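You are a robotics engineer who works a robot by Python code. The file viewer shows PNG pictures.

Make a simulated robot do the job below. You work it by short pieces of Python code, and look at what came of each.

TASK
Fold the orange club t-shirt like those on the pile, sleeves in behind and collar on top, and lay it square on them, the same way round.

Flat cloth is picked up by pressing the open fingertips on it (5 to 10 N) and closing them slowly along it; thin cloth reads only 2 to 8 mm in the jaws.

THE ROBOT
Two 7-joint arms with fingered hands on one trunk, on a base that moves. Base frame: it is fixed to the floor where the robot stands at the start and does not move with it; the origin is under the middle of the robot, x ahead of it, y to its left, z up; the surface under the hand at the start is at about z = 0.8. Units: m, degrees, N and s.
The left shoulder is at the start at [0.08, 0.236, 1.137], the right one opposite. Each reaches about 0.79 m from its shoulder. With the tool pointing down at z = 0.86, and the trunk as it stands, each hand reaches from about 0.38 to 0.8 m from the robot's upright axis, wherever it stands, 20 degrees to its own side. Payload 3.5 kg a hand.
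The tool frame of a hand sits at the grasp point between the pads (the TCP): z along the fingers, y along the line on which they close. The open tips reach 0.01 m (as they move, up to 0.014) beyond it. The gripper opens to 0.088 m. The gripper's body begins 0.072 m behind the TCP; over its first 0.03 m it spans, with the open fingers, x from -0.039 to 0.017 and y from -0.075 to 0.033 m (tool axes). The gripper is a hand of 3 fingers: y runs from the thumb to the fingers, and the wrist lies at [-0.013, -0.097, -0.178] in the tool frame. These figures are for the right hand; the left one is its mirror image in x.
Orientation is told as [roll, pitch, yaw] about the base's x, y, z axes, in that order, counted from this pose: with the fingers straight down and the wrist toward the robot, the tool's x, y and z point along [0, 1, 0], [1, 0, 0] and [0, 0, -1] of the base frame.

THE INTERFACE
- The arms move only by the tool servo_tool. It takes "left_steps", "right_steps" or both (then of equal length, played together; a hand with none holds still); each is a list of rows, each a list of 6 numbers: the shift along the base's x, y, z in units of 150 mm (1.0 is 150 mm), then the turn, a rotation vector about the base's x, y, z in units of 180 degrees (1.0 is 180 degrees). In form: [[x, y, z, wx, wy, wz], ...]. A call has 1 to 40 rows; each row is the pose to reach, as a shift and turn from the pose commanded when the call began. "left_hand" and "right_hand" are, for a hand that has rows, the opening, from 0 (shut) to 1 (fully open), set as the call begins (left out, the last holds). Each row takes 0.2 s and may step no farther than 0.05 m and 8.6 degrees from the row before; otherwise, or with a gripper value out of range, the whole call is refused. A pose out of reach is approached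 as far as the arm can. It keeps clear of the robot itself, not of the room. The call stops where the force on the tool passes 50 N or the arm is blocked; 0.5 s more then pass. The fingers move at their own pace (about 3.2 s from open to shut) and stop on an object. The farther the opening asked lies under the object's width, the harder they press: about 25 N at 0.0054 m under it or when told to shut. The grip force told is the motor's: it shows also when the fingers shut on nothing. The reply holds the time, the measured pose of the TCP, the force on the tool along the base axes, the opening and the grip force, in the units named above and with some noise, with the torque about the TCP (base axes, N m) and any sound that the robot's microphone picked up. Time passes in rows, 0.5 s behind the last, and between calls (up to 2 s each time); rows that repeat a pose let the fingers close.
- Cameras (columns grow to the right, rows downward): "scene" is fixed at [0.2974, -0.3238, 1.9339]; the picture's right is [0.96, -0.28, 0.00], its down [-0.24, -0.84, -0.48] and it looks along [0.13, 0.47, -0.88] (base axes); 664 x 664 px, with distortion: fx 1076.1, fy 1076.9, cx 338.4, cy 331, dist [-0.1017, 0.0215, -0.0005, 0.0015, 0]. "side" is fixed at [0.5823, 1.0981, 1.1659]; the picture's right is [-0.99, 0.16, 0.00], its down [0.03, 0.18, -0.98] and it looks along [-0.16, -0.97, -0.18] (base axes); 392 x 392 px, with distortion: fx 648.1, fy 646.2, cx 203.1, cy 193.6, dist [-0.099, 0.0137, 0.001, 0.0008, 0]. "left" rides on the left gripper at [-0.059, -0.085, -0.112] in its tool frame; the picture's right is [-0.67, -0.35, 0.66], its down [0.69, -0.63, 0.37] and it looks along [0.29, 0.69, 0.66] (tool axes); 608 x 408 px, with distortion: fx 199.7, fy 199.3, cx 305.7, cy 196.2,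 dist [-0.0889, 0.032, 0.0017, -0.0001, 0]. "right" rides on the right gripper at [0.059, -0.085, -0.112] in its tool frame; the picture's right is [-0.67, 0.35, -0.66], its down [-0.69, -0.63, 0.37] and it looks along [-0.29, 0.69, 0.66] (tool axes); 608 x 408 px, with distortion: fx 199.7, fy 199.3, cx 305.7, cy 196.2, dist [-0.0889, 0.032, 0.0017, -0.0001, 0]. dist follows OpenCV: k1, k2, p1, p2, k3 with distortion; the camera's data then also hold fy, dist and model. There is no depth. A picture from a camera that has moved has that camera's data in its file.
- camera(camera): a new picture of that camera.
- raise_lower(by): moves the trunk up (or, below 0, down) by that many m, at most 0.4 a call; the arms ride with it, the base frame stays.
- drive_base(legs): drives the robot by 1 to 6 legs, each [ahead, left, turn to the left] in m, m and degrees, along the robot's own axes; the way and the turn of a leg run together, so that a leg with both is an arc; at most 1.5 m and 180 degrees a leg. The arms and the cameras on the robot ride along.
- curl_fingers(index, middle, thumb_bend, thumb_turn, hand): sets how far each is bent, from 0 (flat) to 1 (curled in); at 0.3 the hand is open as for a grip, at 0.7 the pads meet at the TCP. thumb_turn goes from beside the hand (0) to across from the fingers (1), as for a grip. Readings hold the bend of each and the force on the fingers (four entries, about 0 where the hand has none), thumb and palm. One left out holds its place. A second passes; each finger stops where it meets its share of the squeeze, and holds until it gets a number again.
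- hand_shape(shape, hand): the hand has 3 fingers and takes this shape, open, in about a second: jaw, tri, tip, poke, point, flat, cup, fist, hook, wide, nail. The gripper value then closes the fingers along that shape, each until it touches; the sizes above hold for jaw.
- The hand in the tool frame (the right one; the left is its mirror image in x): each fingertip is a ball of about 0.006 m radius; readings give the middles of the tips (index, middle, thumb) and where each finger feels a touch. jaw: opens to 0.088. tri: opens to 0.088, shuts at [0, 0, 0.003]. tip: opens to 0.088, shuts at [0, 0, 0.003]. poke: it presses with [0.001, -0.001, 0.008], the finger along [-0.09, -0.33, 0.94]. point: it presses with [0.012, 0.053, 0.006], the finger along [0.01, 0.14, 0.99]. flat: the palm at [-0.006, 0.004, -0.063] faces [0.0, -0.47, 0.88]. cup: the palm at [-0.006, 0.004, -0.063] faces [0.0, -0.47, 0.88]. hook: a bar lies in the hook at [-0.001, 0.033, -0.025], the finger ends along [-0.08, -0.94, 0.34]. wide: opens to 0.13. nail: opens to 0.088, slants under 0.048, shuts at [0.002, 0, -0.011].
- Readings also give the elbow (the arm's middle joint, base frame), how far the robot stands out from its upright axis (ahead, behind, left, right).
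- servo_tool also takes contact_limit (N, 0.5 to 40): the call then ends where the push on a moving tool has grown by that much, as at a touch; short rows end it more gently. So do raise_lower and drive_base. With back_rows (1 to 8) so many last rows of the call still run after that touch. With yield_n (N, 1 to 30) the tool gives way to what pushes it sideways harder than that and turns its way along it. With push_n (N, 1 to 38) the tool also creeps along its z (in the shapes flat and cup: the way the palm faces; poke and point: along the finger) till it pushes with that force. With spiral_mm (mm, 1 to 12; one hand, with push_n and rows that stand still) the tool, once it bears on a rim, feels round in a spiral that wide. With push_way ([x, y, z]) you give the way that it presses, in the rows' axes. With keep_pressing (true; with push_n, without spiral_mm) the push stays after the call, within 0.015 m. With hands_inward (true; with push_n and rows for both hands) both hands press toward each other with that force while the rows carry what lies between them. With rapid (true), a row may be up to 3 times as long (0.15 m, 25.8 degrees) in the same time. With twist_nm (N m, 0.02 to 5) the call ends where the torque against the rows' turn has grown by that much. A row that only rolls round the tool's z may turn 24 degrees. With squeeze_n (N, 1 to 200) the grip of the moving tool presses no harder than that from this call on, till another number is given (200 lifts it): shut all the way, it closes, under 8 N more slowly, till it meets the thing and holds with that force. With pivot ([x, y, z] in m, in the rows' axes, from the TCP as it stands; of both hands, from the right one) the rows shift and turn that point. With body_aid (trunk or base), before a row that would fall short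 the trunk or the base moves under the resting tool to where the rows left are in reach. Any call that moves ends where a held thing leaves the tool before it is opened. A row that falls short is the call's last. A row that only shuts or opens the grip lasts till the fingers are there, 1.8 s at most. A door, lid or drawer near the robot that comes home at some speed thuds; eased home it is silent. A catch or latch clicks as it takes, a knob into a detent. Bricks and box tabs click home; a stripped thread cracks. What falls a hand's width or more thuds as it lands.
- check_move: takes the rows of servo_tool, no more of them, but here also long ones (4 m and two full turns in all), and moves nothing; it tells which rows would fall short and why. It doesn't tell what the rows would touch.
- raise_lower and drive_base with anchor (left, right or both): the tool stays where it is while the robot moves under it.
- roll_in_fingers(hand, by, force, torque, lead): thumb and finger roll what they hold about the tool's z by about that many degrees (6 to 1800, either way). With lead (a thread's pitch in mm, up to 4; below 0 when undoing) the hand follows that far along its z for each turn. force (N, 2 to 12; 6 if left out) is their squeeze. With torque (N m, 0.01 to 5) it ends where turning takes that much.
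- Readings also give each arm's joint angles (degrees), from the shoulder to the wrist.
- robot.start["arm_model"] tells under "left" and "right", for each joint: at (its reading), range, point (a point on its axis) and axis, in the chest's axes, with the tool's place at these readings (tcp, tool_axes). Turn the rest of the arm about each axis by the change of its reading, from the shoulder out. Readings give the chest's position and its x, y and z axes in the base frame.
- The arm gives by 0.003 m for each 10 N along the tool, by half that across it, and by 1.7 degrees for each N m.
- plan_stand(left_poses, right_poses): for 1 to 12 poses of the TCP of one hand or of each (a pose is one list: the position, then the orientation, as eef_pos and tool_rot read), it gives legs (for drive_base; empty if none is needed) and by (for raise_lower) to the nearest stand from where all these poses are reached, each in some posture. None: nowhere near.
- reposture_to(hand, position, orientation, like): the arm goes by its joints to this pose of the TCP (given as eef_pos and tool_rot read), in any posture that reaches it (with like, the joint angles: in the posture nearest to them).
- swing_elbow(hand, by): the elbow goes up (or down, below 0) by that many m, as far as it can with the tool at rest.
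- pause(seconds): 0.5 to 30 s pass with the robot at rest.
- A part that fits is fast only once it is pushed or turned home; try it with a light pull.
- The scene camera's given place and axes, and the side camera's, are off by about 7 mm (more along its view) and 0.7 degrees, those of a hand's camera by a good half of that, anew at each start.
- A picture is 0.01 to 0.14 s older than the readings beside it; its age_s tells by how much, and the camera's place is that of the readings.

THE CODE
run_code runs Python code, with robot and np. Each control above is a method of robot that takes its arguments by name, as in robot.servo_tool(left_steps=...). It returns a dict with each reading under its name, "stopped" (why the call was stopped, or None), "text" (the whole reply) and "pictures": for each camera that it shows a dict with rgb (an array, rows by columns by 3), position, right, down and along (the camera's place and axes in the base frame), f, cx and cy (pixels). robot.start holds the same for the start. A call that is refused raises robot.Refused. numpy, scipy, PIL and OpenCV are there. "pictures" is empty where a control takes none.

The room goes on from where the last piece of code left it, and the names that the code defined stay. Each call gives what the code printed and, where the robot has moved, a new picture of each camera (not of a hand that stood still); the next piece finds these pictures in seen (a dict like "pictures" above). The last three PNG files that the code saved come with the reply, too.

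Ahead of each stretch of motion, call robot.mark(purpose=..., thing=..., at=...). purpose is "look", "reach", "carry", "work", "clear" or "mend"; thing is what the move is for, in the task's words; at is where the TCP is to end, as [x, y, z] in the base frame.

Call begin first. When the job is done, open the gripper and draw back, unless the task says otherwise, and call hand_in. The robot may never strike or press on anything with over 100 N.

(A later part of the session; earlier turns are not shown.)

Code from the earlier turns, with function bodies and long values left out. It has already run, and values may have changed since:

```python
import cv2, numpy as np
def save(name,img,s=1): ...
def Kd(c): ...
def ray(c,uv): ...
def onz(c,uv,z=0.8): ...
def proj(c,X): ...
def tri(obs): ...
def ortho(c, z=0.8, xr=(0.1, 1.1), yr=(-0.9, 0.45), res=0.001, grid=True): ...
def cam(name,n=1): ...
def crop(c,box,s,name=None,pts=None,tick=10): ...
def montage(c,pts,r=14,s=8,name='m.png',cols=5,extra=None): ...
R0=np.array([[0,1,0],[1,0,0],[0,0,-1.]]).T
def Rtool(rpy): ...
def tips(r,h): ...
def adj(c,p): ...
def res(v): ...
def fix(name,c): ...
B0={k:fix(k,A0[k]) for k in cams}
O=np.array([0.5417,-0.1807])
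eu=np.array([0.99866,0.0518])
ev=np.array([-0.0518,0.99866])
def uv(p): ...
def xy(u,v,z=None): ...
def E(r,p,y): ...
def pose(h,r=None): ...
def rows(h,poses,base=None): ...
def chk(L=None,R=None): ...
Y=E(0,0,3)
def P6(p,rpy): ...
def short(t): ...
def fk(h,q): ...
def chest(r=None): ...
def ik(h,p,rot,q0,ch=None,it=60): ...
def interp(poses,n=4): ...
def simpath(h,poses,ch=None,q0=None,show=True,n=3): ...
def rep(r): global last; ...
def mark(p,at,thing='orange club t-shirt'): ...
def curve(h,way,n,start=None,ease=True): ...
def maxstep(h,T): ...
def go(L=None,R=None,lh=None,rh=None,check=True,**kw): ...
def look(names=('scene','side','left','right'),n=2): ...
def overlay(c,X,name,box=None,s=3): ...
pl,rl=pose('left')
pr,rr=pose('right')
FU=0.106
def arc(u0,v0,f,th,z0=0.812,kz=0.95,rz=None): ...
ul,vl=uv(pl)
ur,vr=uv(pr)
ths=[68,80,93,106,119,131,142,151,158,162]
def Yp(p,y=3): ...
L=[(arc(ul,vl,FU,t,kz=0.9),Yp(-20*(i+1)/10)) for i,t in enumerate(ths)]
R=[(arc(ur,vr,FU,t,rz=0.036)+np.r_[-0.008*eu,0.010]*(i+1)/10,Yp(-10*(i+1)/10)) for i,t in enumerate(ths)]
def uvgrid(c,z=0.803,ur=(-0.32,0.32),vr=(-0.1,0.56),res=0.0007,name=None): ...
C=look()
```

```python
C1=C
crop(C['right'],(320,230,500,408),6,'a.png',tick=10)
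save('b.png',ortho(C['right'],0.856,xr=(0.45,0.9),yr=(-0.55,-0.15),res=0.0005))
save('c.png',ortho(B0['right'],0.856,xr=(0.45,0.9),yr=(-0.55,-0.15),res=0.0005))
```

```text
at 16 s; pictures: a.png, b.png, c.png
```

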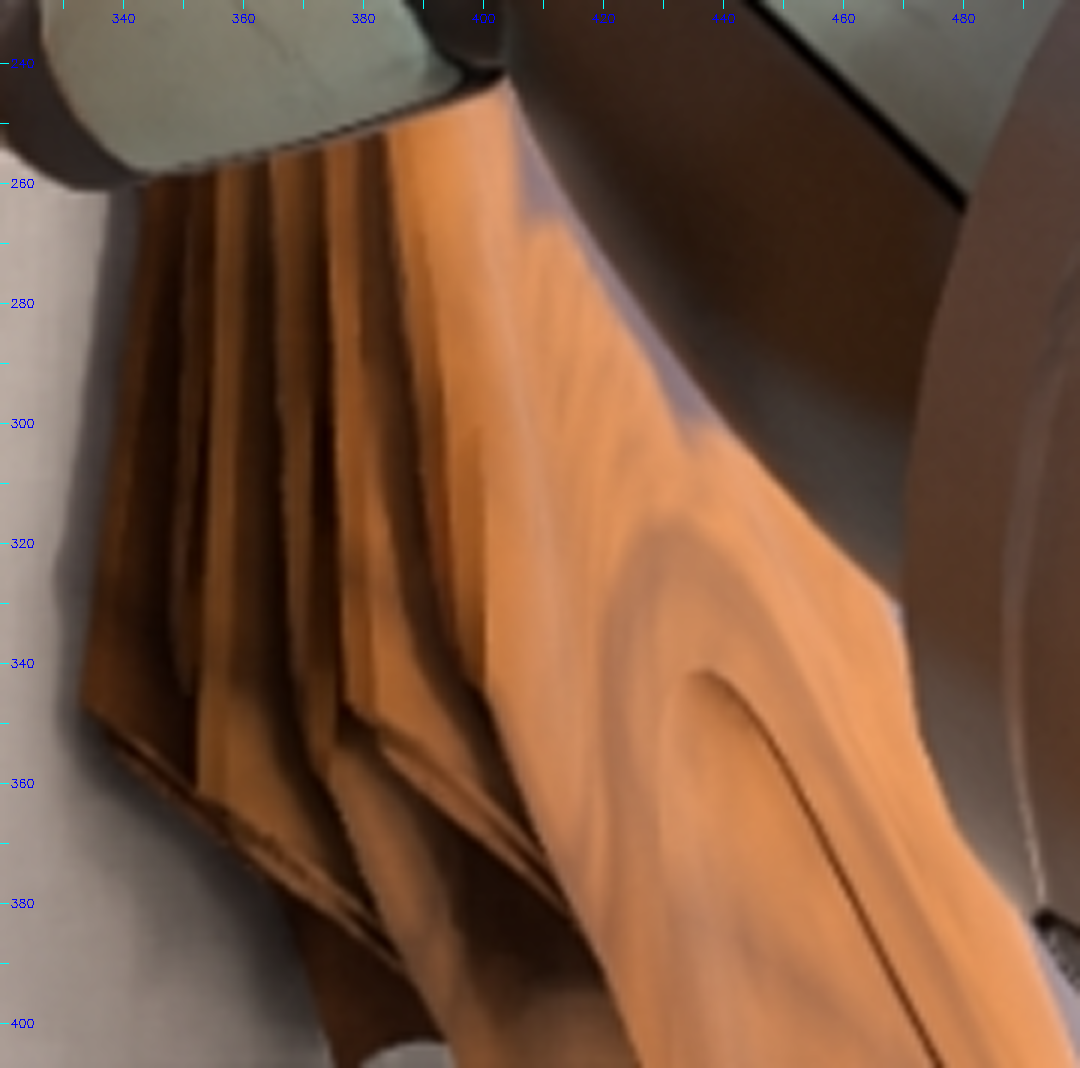

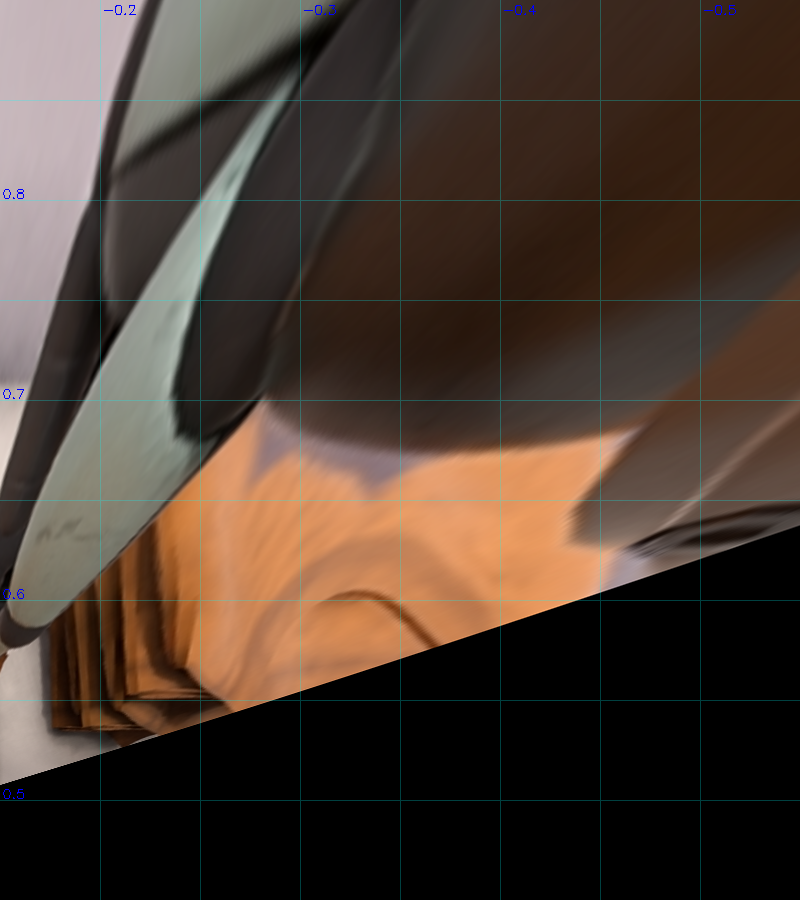

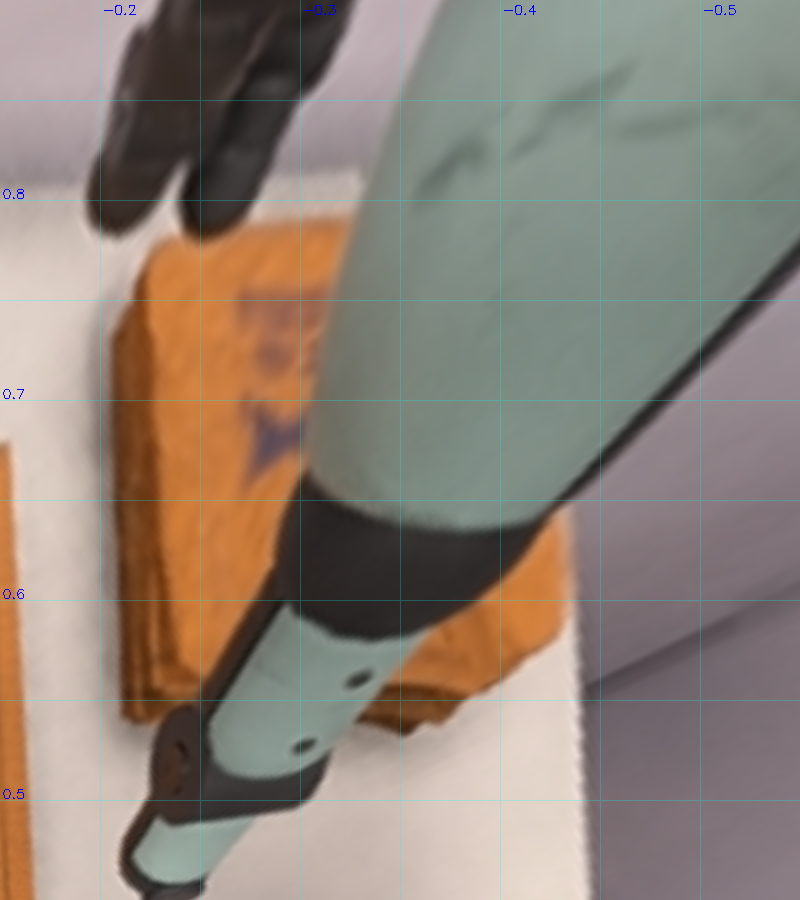

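```python
L=curve('left',[(xy(-0.028,vl,0.823),Yp(-12))],4);R=curve('right',[(xy(0.066,vr,0.825),Yp(-10))],4)
r=go(L,R)
mark('clear',xy(-0.035,vl,0.835))
L=curve('left',[(xy(-0.034,vl,0.83),Yp(-8))],6);R=curve('right',[(xy(0.058,vr,0.829),Yp(-6))],6)
r=go(L,R,0.36,0.36)
C=look()
uvgrid(C['scene'],0.81,name='a.png');crop(C['side'],(0,180,330,392),4,'b.png',tick=20);
```

```text
t 16.9 stopped: None
  l [0.4957 0.1811 0.8233] uv [-0.0272  0.3637] [-0.1, -12.1, 3.1] F [-1.5, -0.8, -0.2] w 0.0 gf 25.4 ff [0.0, 0.0, 0.0, 0.0, 0.0, 0.1] q [  70.   71.  -55.  143.   68. -111.  124.]
  r [ 0.6062 -0.1499  0.8248] uv [0.066  0.0274] [-0.3, -9.9, 3.1] F [-0.8, 0.0, 0.1] w 0.0 gf 25.1 ff [0.1, 0.1, 0.0, 0.0, 0.0, 0.0] q [ 102.   67.  -87.  117. -159.   76. -115.]
t 18.5 stopped: None
  l [0.4883 0.1807 0.8296] uv [-0.0346  0.3637] [0.3, -7.8, 3.0] F [0.3, 0.0, -1.1] w 0.0314 gf 0.0 ff [0.0, 0.0, 0.1, 0.0, 0.0, 0.0] q [  73.   72.  -54.  142.   76. -112.  124.]
  r [ 0.5984 -0.1512  0.8289] uv [0.0582 0.0265] [0.3, -6.2, 2.6] F [-1.2, 0.1, -0.7] w 0.0321 gf 0.1 ff [0.0, 0.0, 0.0, 0.0, 0.0, 0.1] q [ 103.   68.  -86.  117. -153.   76. -118.]
at 19 s; pictures: scene, right, left, side, a.png, b.png
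```

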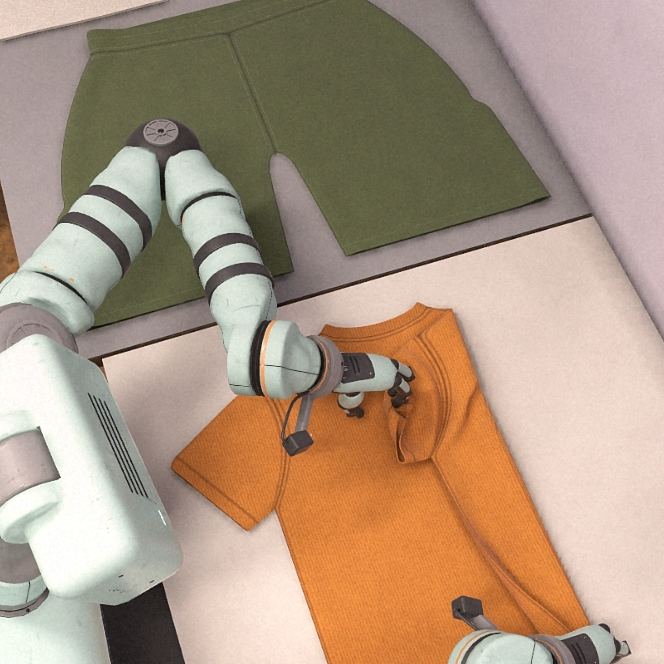

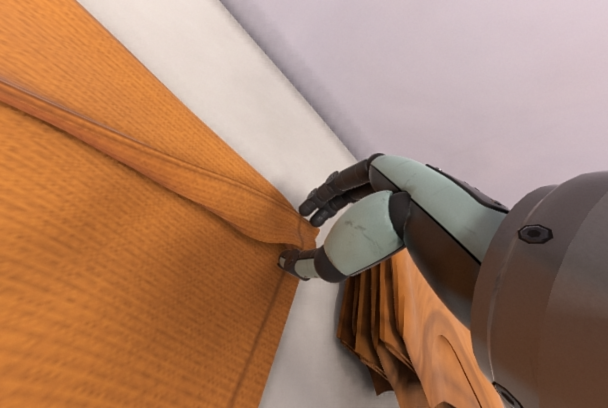

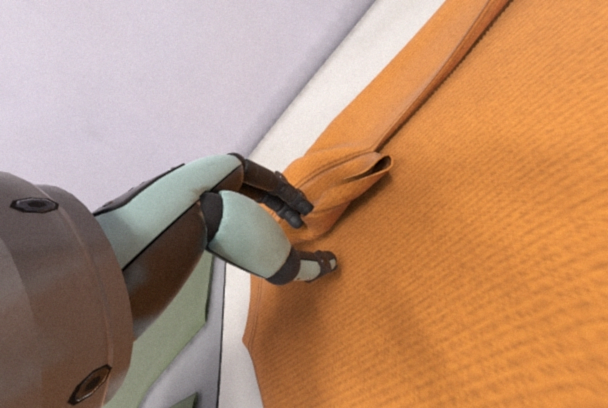

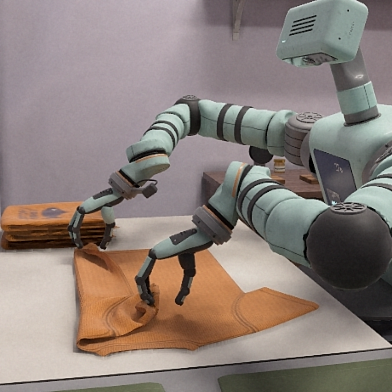

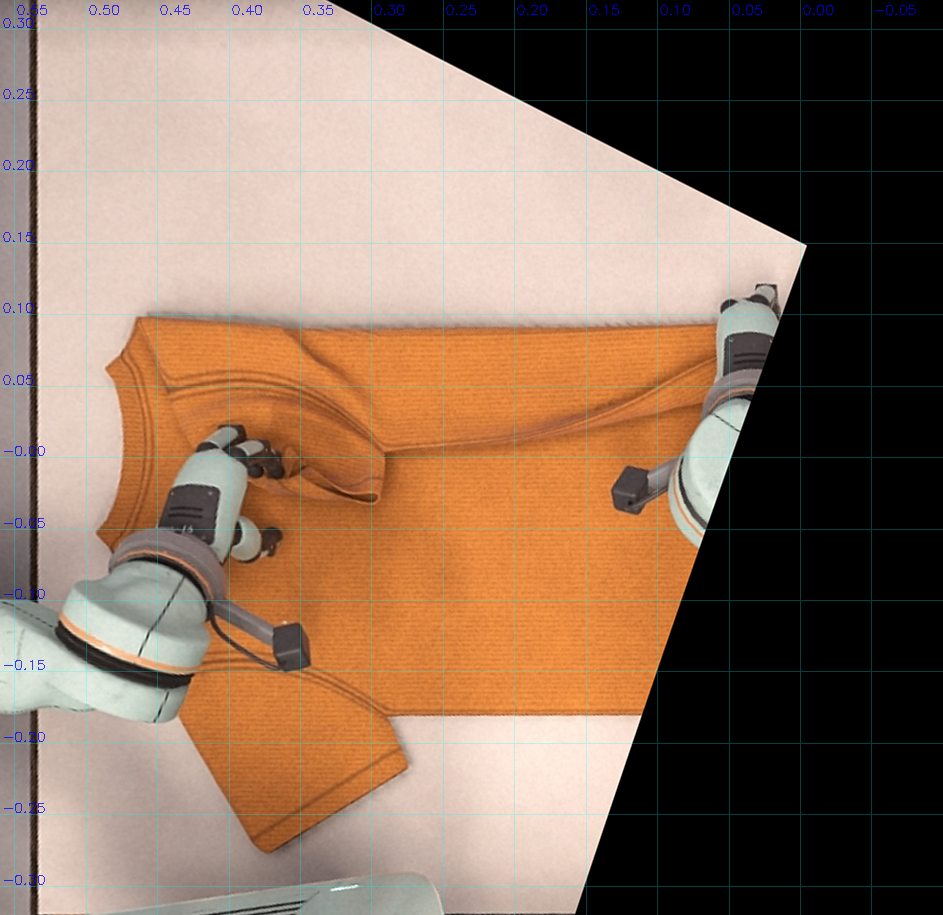

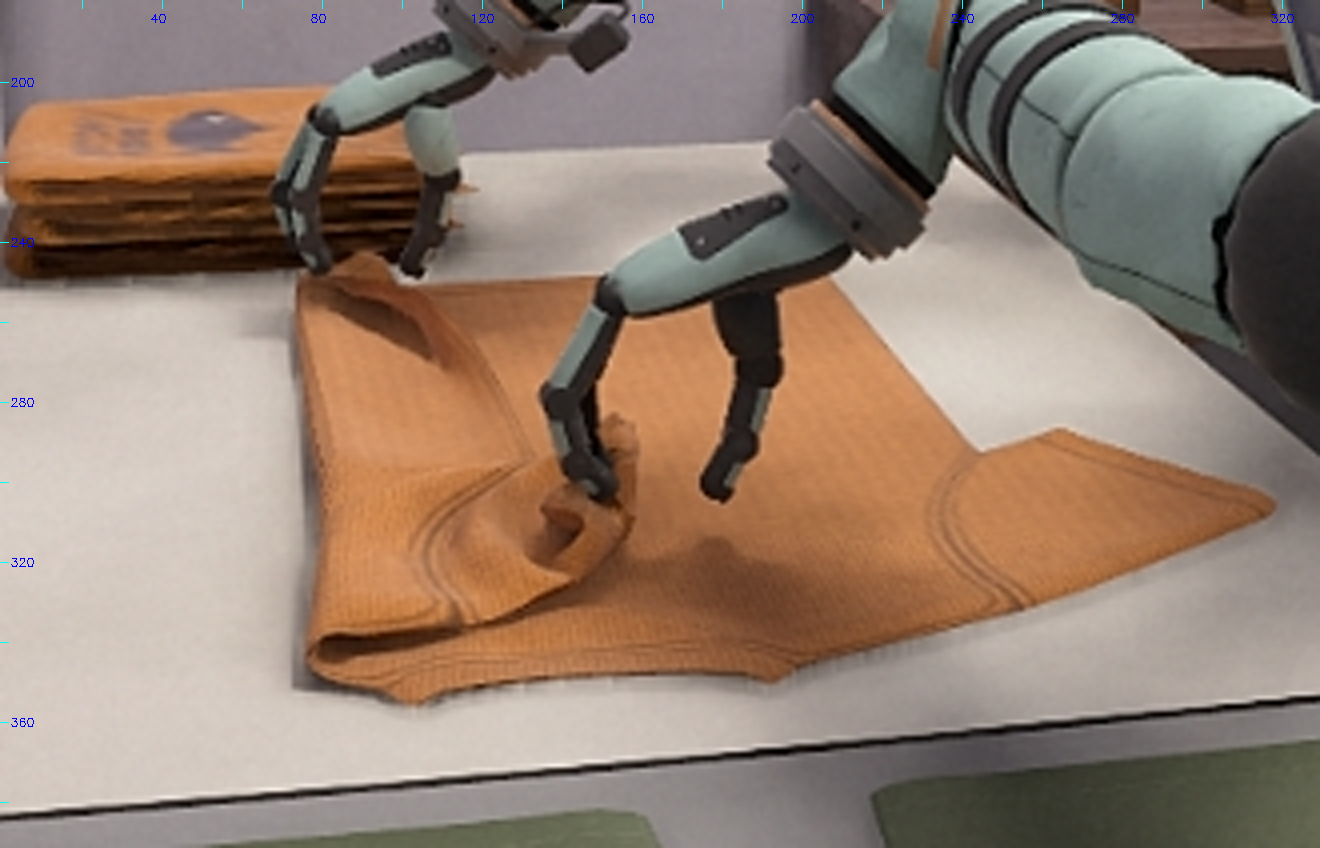

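```python
C=look(n=3)
crop(C['left'],(230,120,420,300),6,'a.png',tick=10);crop(C['right'],(150,130,350,300),6,'b.png',tick=10)
crop(C['scene'],(360,330,480,480),7,'c.png',tick=10);
```

```text
at 19 s; pictures: a.png, b.png, c.png
```

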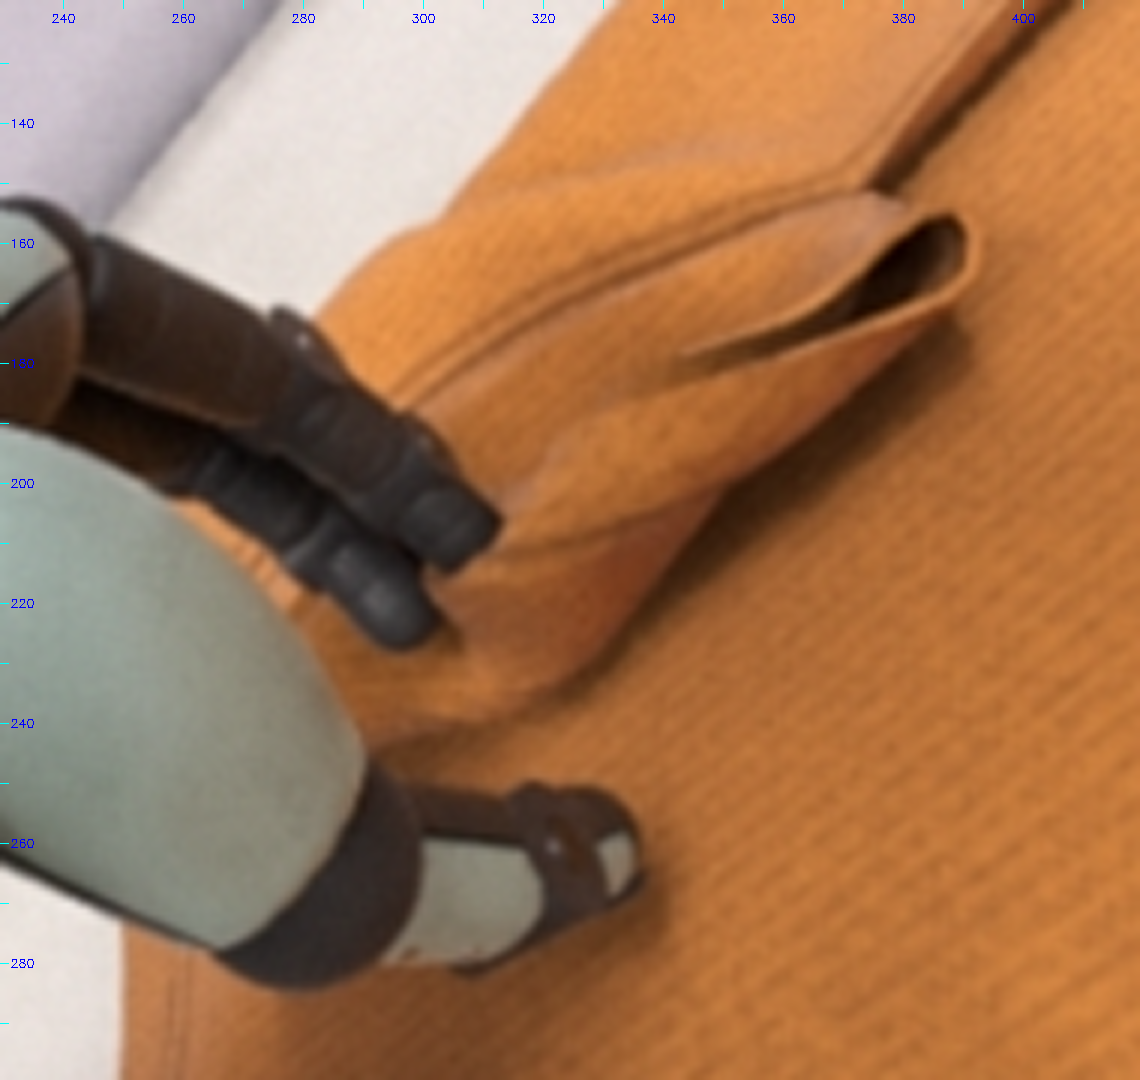

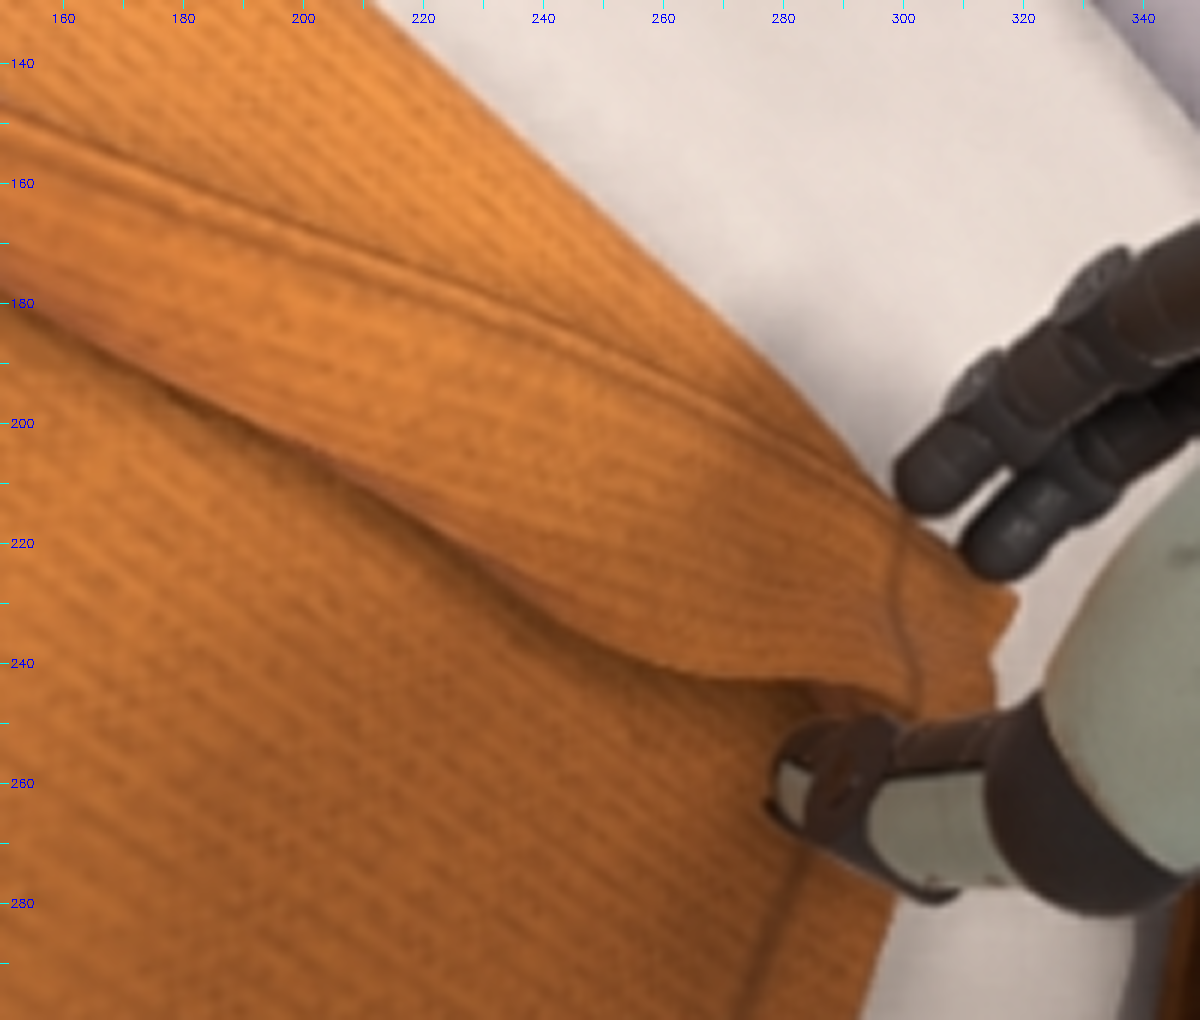

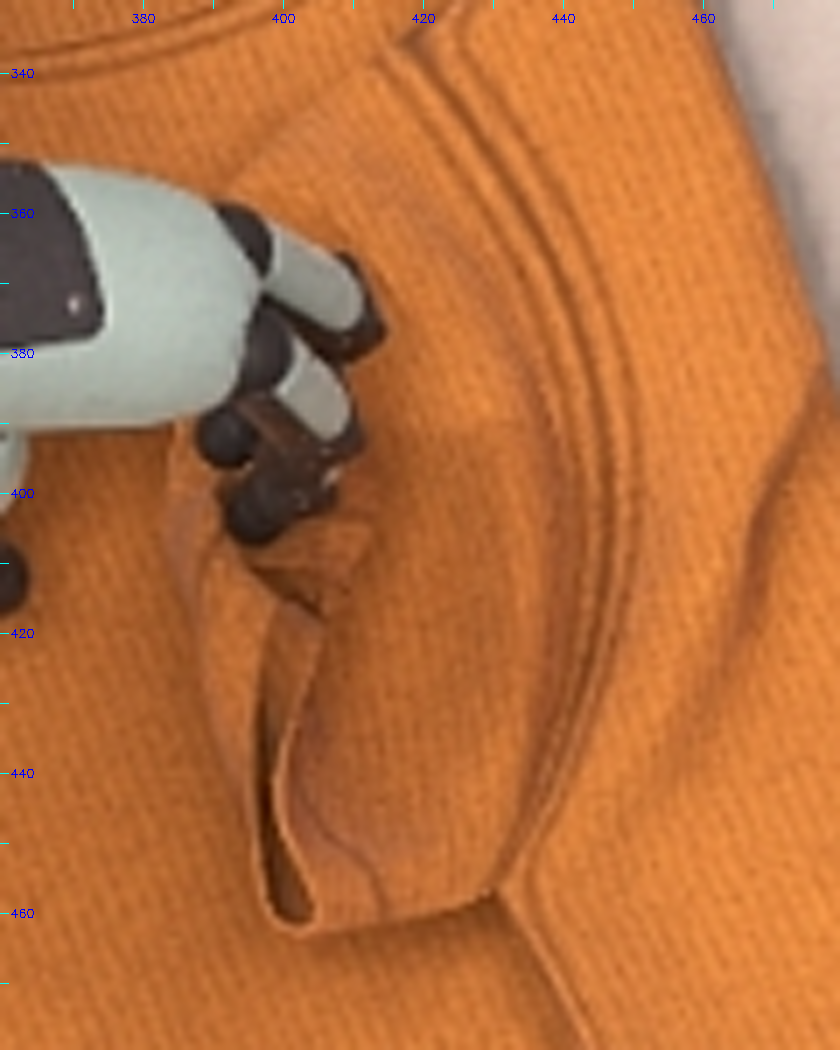

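```python
L=curve('left',[(xy(-0.05,vl,0.828),Yp(0)),(xy(-0.085,vl,0.826),Yp(8)),(xy(-0.12,vl,0.834),Yp(14))],10)
R=curve('right',[(xy(0.053,vr,0.825),Yp(0)),(xy(0.02,vr,0.824),Yp(5)),(xy(-0.015,vr,0.828),Yp(8))],10)
print(short(chk(L,R)))
mark('work',L[-1][0])
r=go(L,R)
C=look()
uvgrid(C['scene'],0.81,name='a.png');crop(C['side'],(0,180,330,392),4,'b.png',tick=20);
```

```text
every row is in reach
t 21.4 stopped: None
  l [0.4042 0.1768 0.8342] uv [-0.1188  0.3641] [-0.2, 14.1, 3.0] F [-1.6, -0.1, -0.5] w 0.0315 gf 0.0 ff [0.0, 0.0, 0.0, 0.0, 0.0, 0.0] q [  58.   54.  -25.  144.  135. -163.  153.]
  r [ 0.5246 -0.1534  0.828 ] uv [-0.0157  0.0281] [0.2, 8.2, 3.1] F [-0.2, 0.5, -0.4] w 0.0321 gf 0.1 ff [0.0, 0.0, 0.1, 0.0, 0.0, 0.1] q [ 106.   71.  -86.  123. -137.   82. -124.]
at 21 s; pictures: scene, right, left, side, a.png, b.png
```

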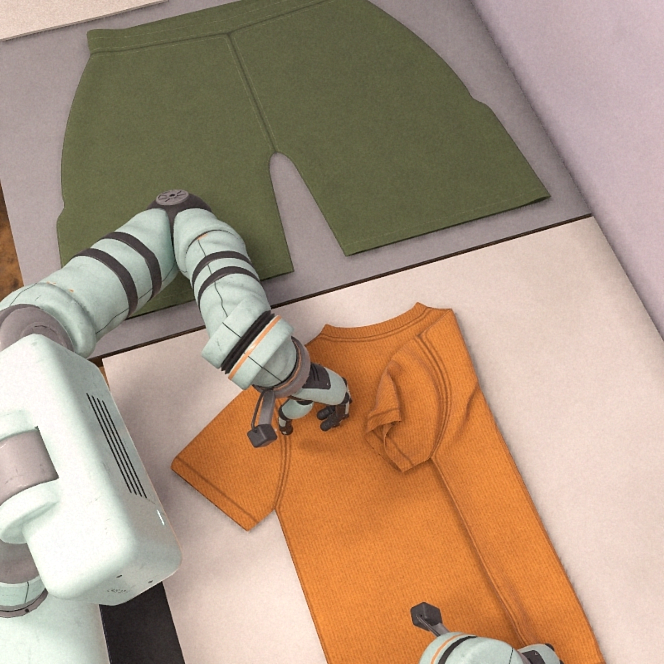

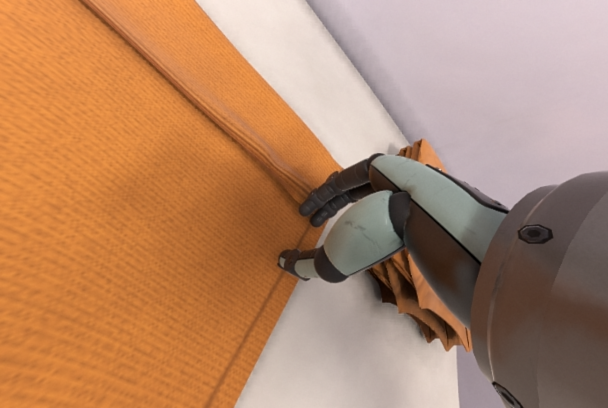

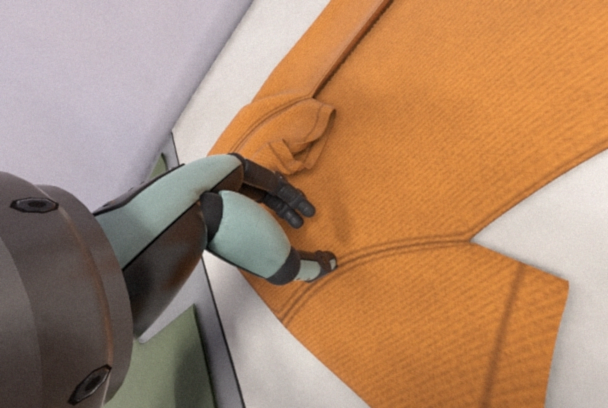

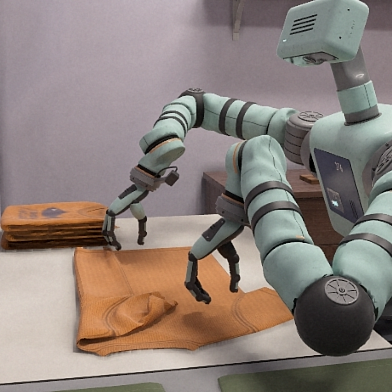

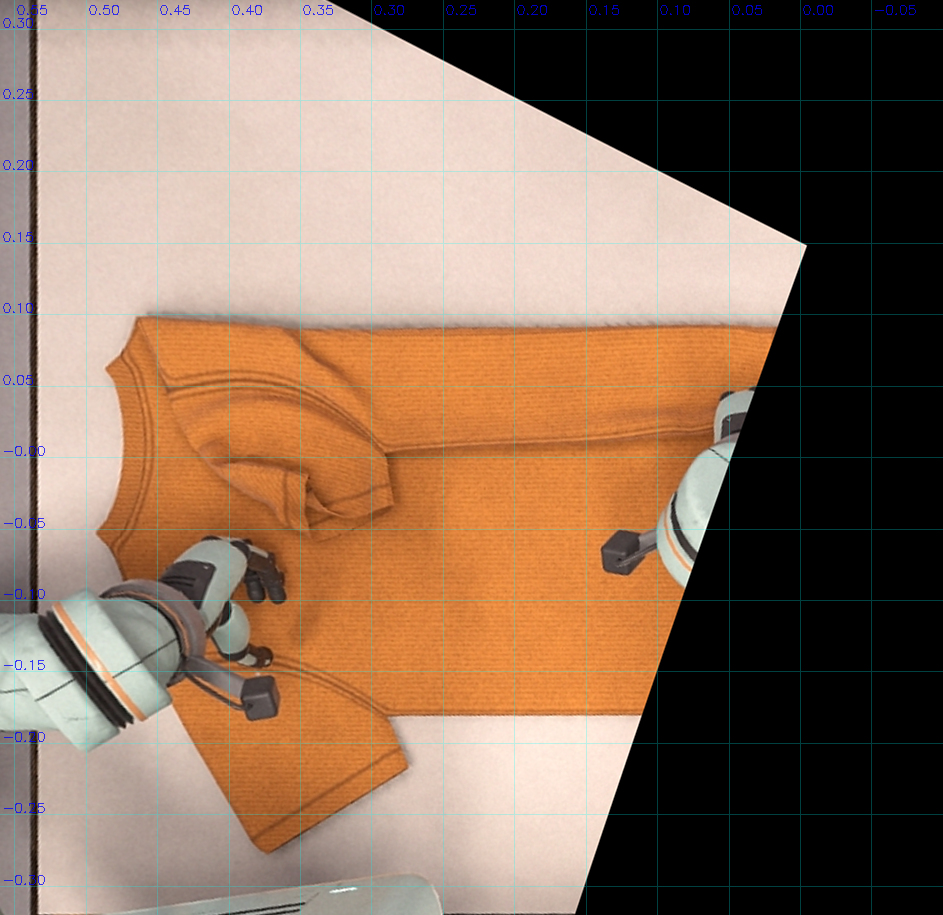

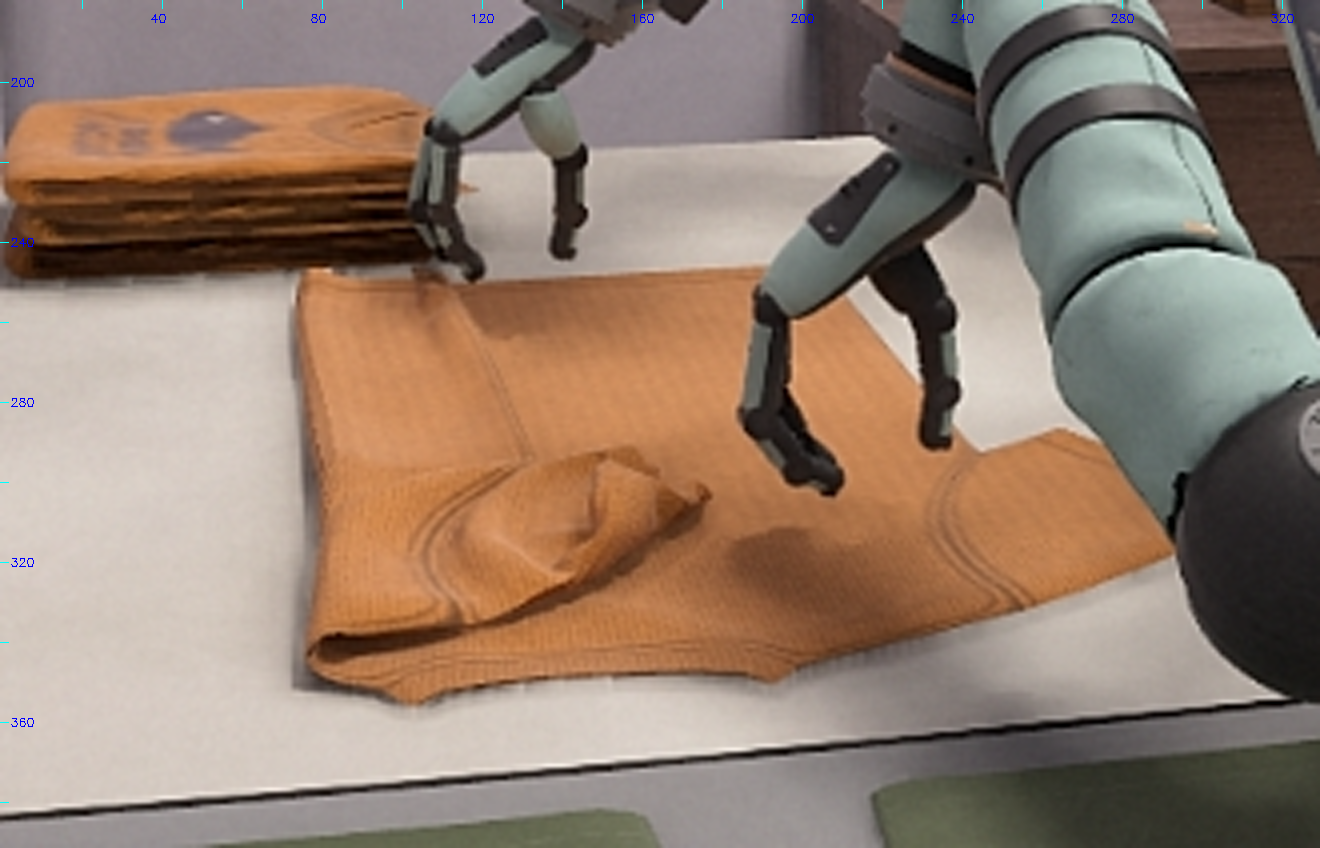

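```python
C=look(n=4)
crop(C['left'],(230,80,360,200),8,'a.png',tick=10)
crop(C['scene'],(350,330,470,480),7,'b.png',tick=10)
crop(C['side'],(90,275,190,350),10,'c.png',tick=10);
```

```text
at 21 s; pictures: a.png, b.png, c.png
```

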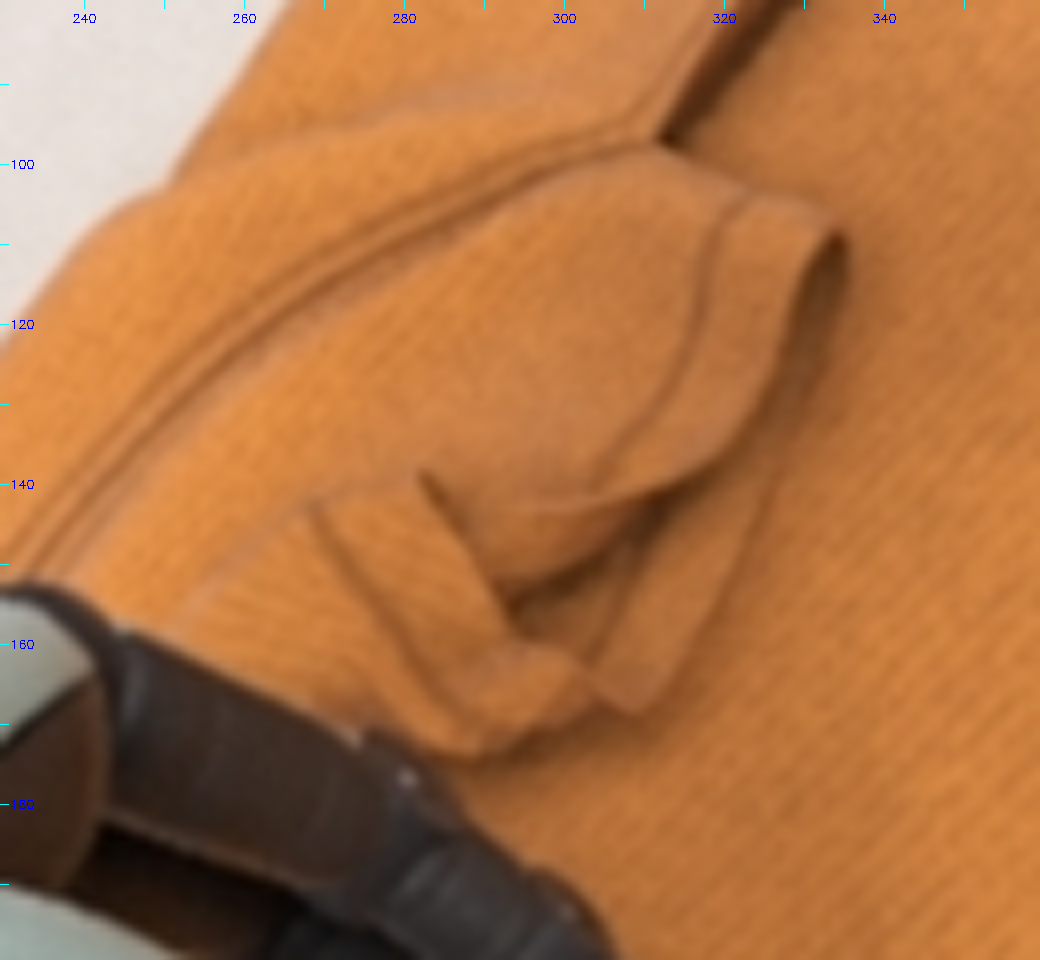

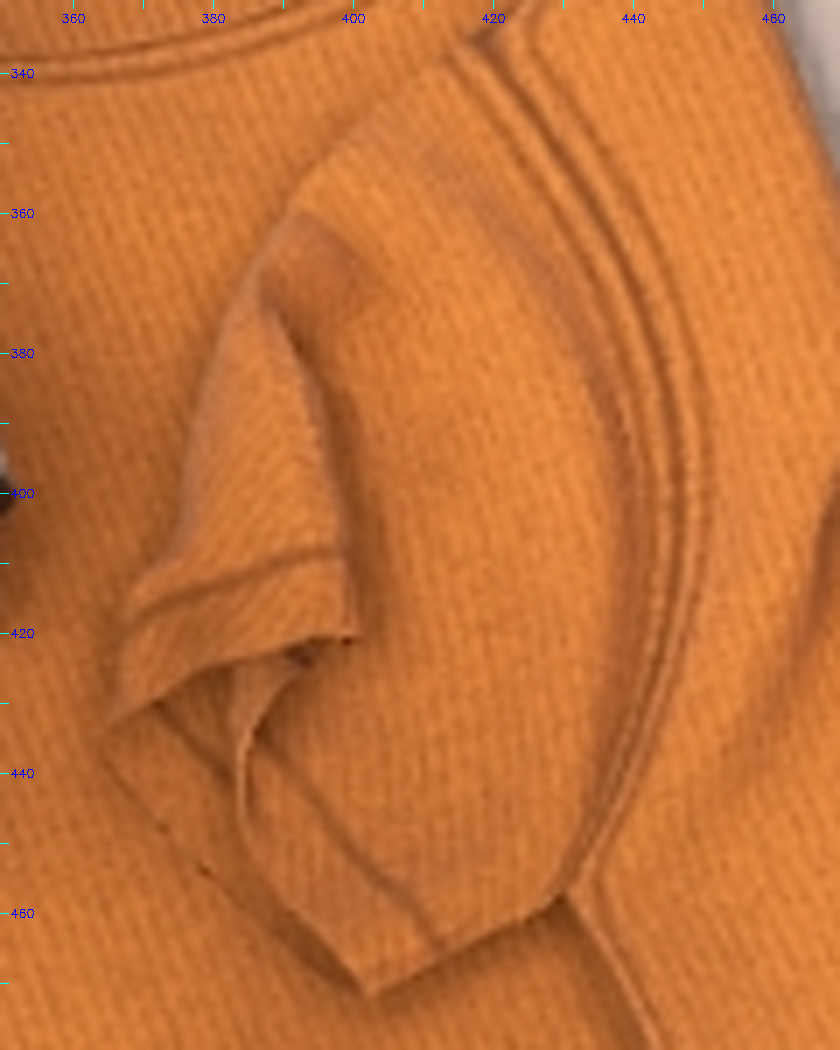

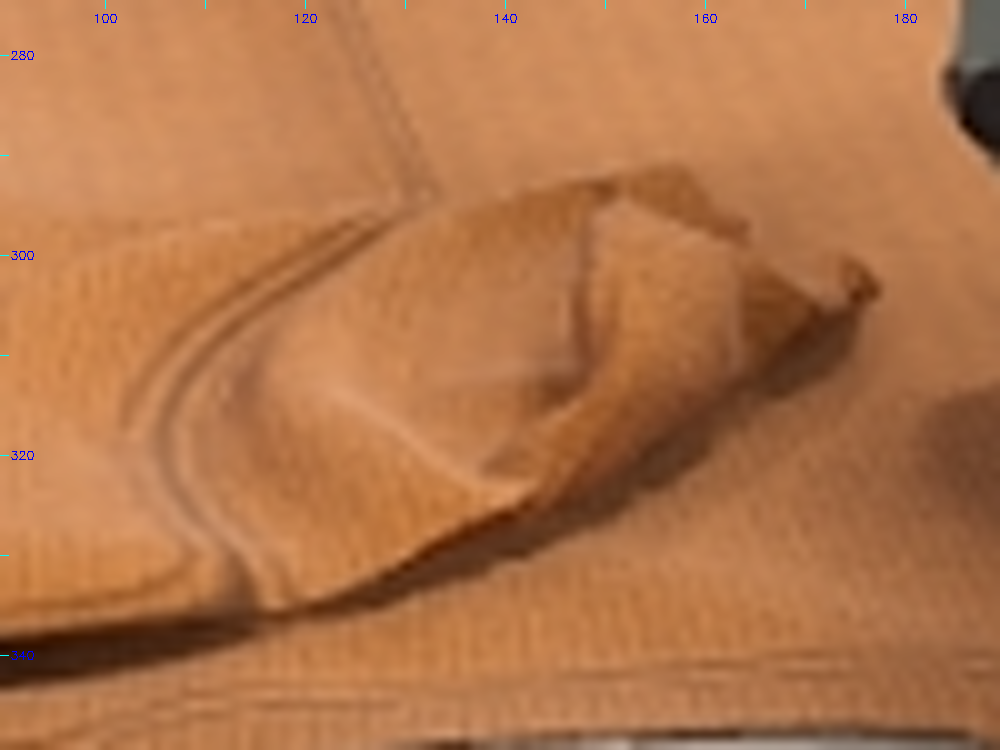

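```python
def T3(name,**o):
    X,e=tri([(C[k],p) for k,p in o.items()]);print(name,'uv',uv(X),'z %.4f'%X[2],e);return X
T3('tip',left=(282,138.5),scene=(400.5,420.5),side=(149.5,293.5))
T3('stitch',left=(268.5,142),scene=(398.5,408))
T3('low corner',left=(309,168),scene=(364,434),side=(177,303))
T3('pit',left=(312,97),scene=(430,457),side=(131,295))
T3('sleeve bottom',left=(334,109),scene=(402,471.5),side=(157.5,291.5))
T3('knee',scene=(391.5,359.5),side=(143,323.5))
T3('sh seam',scene=(416,334.5),side=(116,335))
T3('fold top',scene=(452.5,308),side=(77,345))
```

```text
tip uv [-0.0176  0.3377] z 0.8273 [0.0038, 0.0015, 0.0028]
stitch uv [-0.0134  0.3513] z 0.8295 [0.0002, 0.0002]
low corner uv [-0.0586  0.3404] z 0.8122 [0.0009, 0.0008, 0.0003]
pit uv [0.0045 0.2899] z 0.8109 [0.0016, 0.0019, 0.003]
sleeve bottom uv [-0.0349  0.2849] z 0.8135 [0.001, 0.0017, 0.0014]
knee uv [0.0042 0.4193] z 0.8152 [0.0001, 0.0001]
sh seam uv [0.0446 0.4434] z 0.8113 [0.0, 0.0]
fold top uv [0.099  0.4641] z 0.8104 [0.001, 0.001]
at 21 s; pictures: none, as the robot has not moved
```

```python
def tcp_for(tip,rot,off):
    return np.array(tip)-rot.as_matrix()@R0@np.array(off)
Q=Yp(18,-17);off=[0.002,0.036,0.003]
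a=tcp_for(xy(0.014,0.348,0.8195),Q,off);b=tcp_for(xy(-0.04,0.368,0.8195),Q,off);c=tcp_for(xy(-0.10,0.39,0.822),Q,off)
print(a,b,c)
L1=curve('left',[(a+[-0.05,0,0.036],Yp(17,-10)),(a+[0,0,0.022],Q),(a,Q)],10)
L2=curve('left',[(b,Q),(c,Q),(c+[-0.012,0.003,0.02],Q)],10,start=(a,Q))
pr,rr=pose('right')
R=curve('right',[(pr+[0,0,0.03],Y)],10);R=R+[R[-1]]*10
print(short(chk(L1+L2,R)),maxstep('left',L1+L2))
mark('mend',c,'sleeve of the orange club t-shirt')
r=go(L1+L2,R,0.68,None)
C=look()
uvgrid(C['scene'],0.81,name='a.png');crop(C['side'],(0,180,330,392),4,'b.png',tick=20);
```

```text
[0.5052 0.1754 0.8335] [0.4503 0.1926 0.8335] [0.3892 0.2114 0.836 ]
left hand would fall short: row 19, 20 (row 19: joint 4, 6 at its end (1 is at the shoulder); short by 0.009 m and 0.0 degrees; another posture of the arm reaches the last pose; with body_aid the robot looks for a place from which (np.float64(0.02127607069356372), np.float64(3.3935507553480284))
left hand would fall short: row 19, 20 (row 19: joint 4, 6 at its end (1 is at the shoulder); short by 0.009 m and 0.0 degrees; another posture of the arm reaches the last pose; with body_aid the robot looks for a place from which the rows are in reach)
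left fingertips at the last pose, as now bent (base frame): [[0.393, 0.204, 0.847], [0.398, 0.217, 0.846], [0.355, 0.221, 0.86]]
right fingertips at the last pose, as now bent (base frame): [[0.547, -0.148, 0.855], [0.547, -0.162, 0.854], [0.502, -0.155, 0.856]]
Traceback (most recent call last):
  File "code24", line 13, in <module>
    r=go(L1+L2,R,0.68,None)
  File "code12", line 21, in go
    if 'every row is in reach' not in t: print(t); raise Exception('reach')
                                                   ^^^^^^^^^^^^^^^^^^^^^^^^
Exception: reach
at 21 s; pictures: scene, side
```

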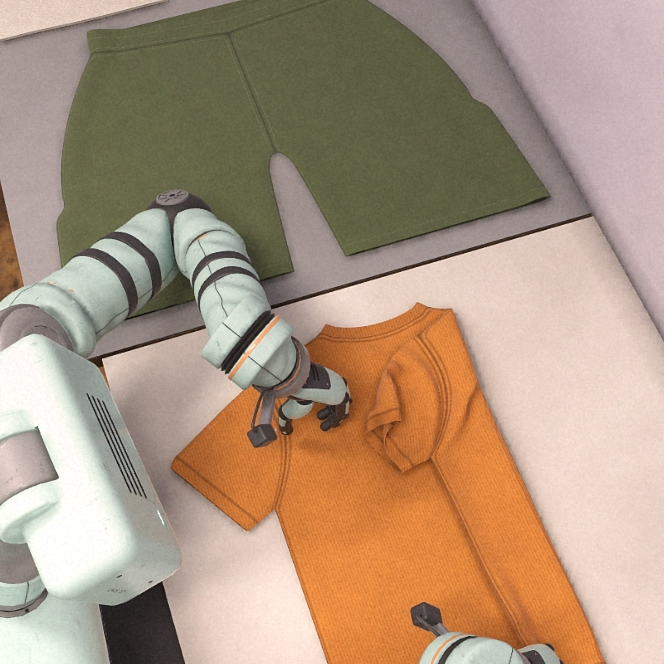

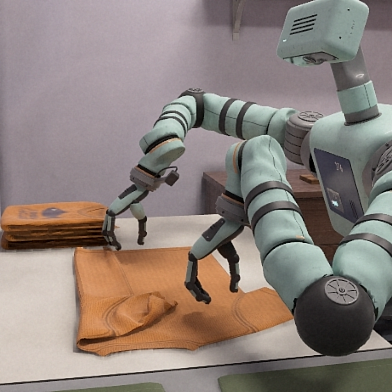

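```python
c=tcp_for(xy(-0.092,0.388,0.822),Q,off)
L2=curve('left',[(b,Q),(c,Q),(c+[-0.002,0.001,0.02],Yp(21,-17))],10,start=(a,Q))
r=go(L1+L2,R,0.68,None)
C=look()
uvgrid(C['scene'],0.81,name='a.png');crop(C['side'],(0,180,330,392),4,'b.png',tick=20);
```

```text
t 26.1 stopped: None
  l [0.3938 0.211  0.8564] uv [-0.1274  0.3988] [-0.1, 20.9, -16.9] F [-0.1, -1.0, 0.7] w 0.0607 gf 0.2 ff [0.1, 0.1, 0.0, 0.1, 0.0, 0.0] q [  57.   69.  -19.  141.  129. -132.  105.]
  r [ 0.5246 -0.1535  0.8578] uv [-0.0157  0.028 ] [-0.4, 0.3, 3.0] F [-1.1, -0.1, -1.6] w 0.0321 gf 0.0 ff [0.0, 0.1, 0.1, 0.0, 0.0, 0.1] q [ 109.   74.  -85.  129. -144.   85. -120.]
at 26 s; pictures: scene, right, left, side, a.png, b.png
```

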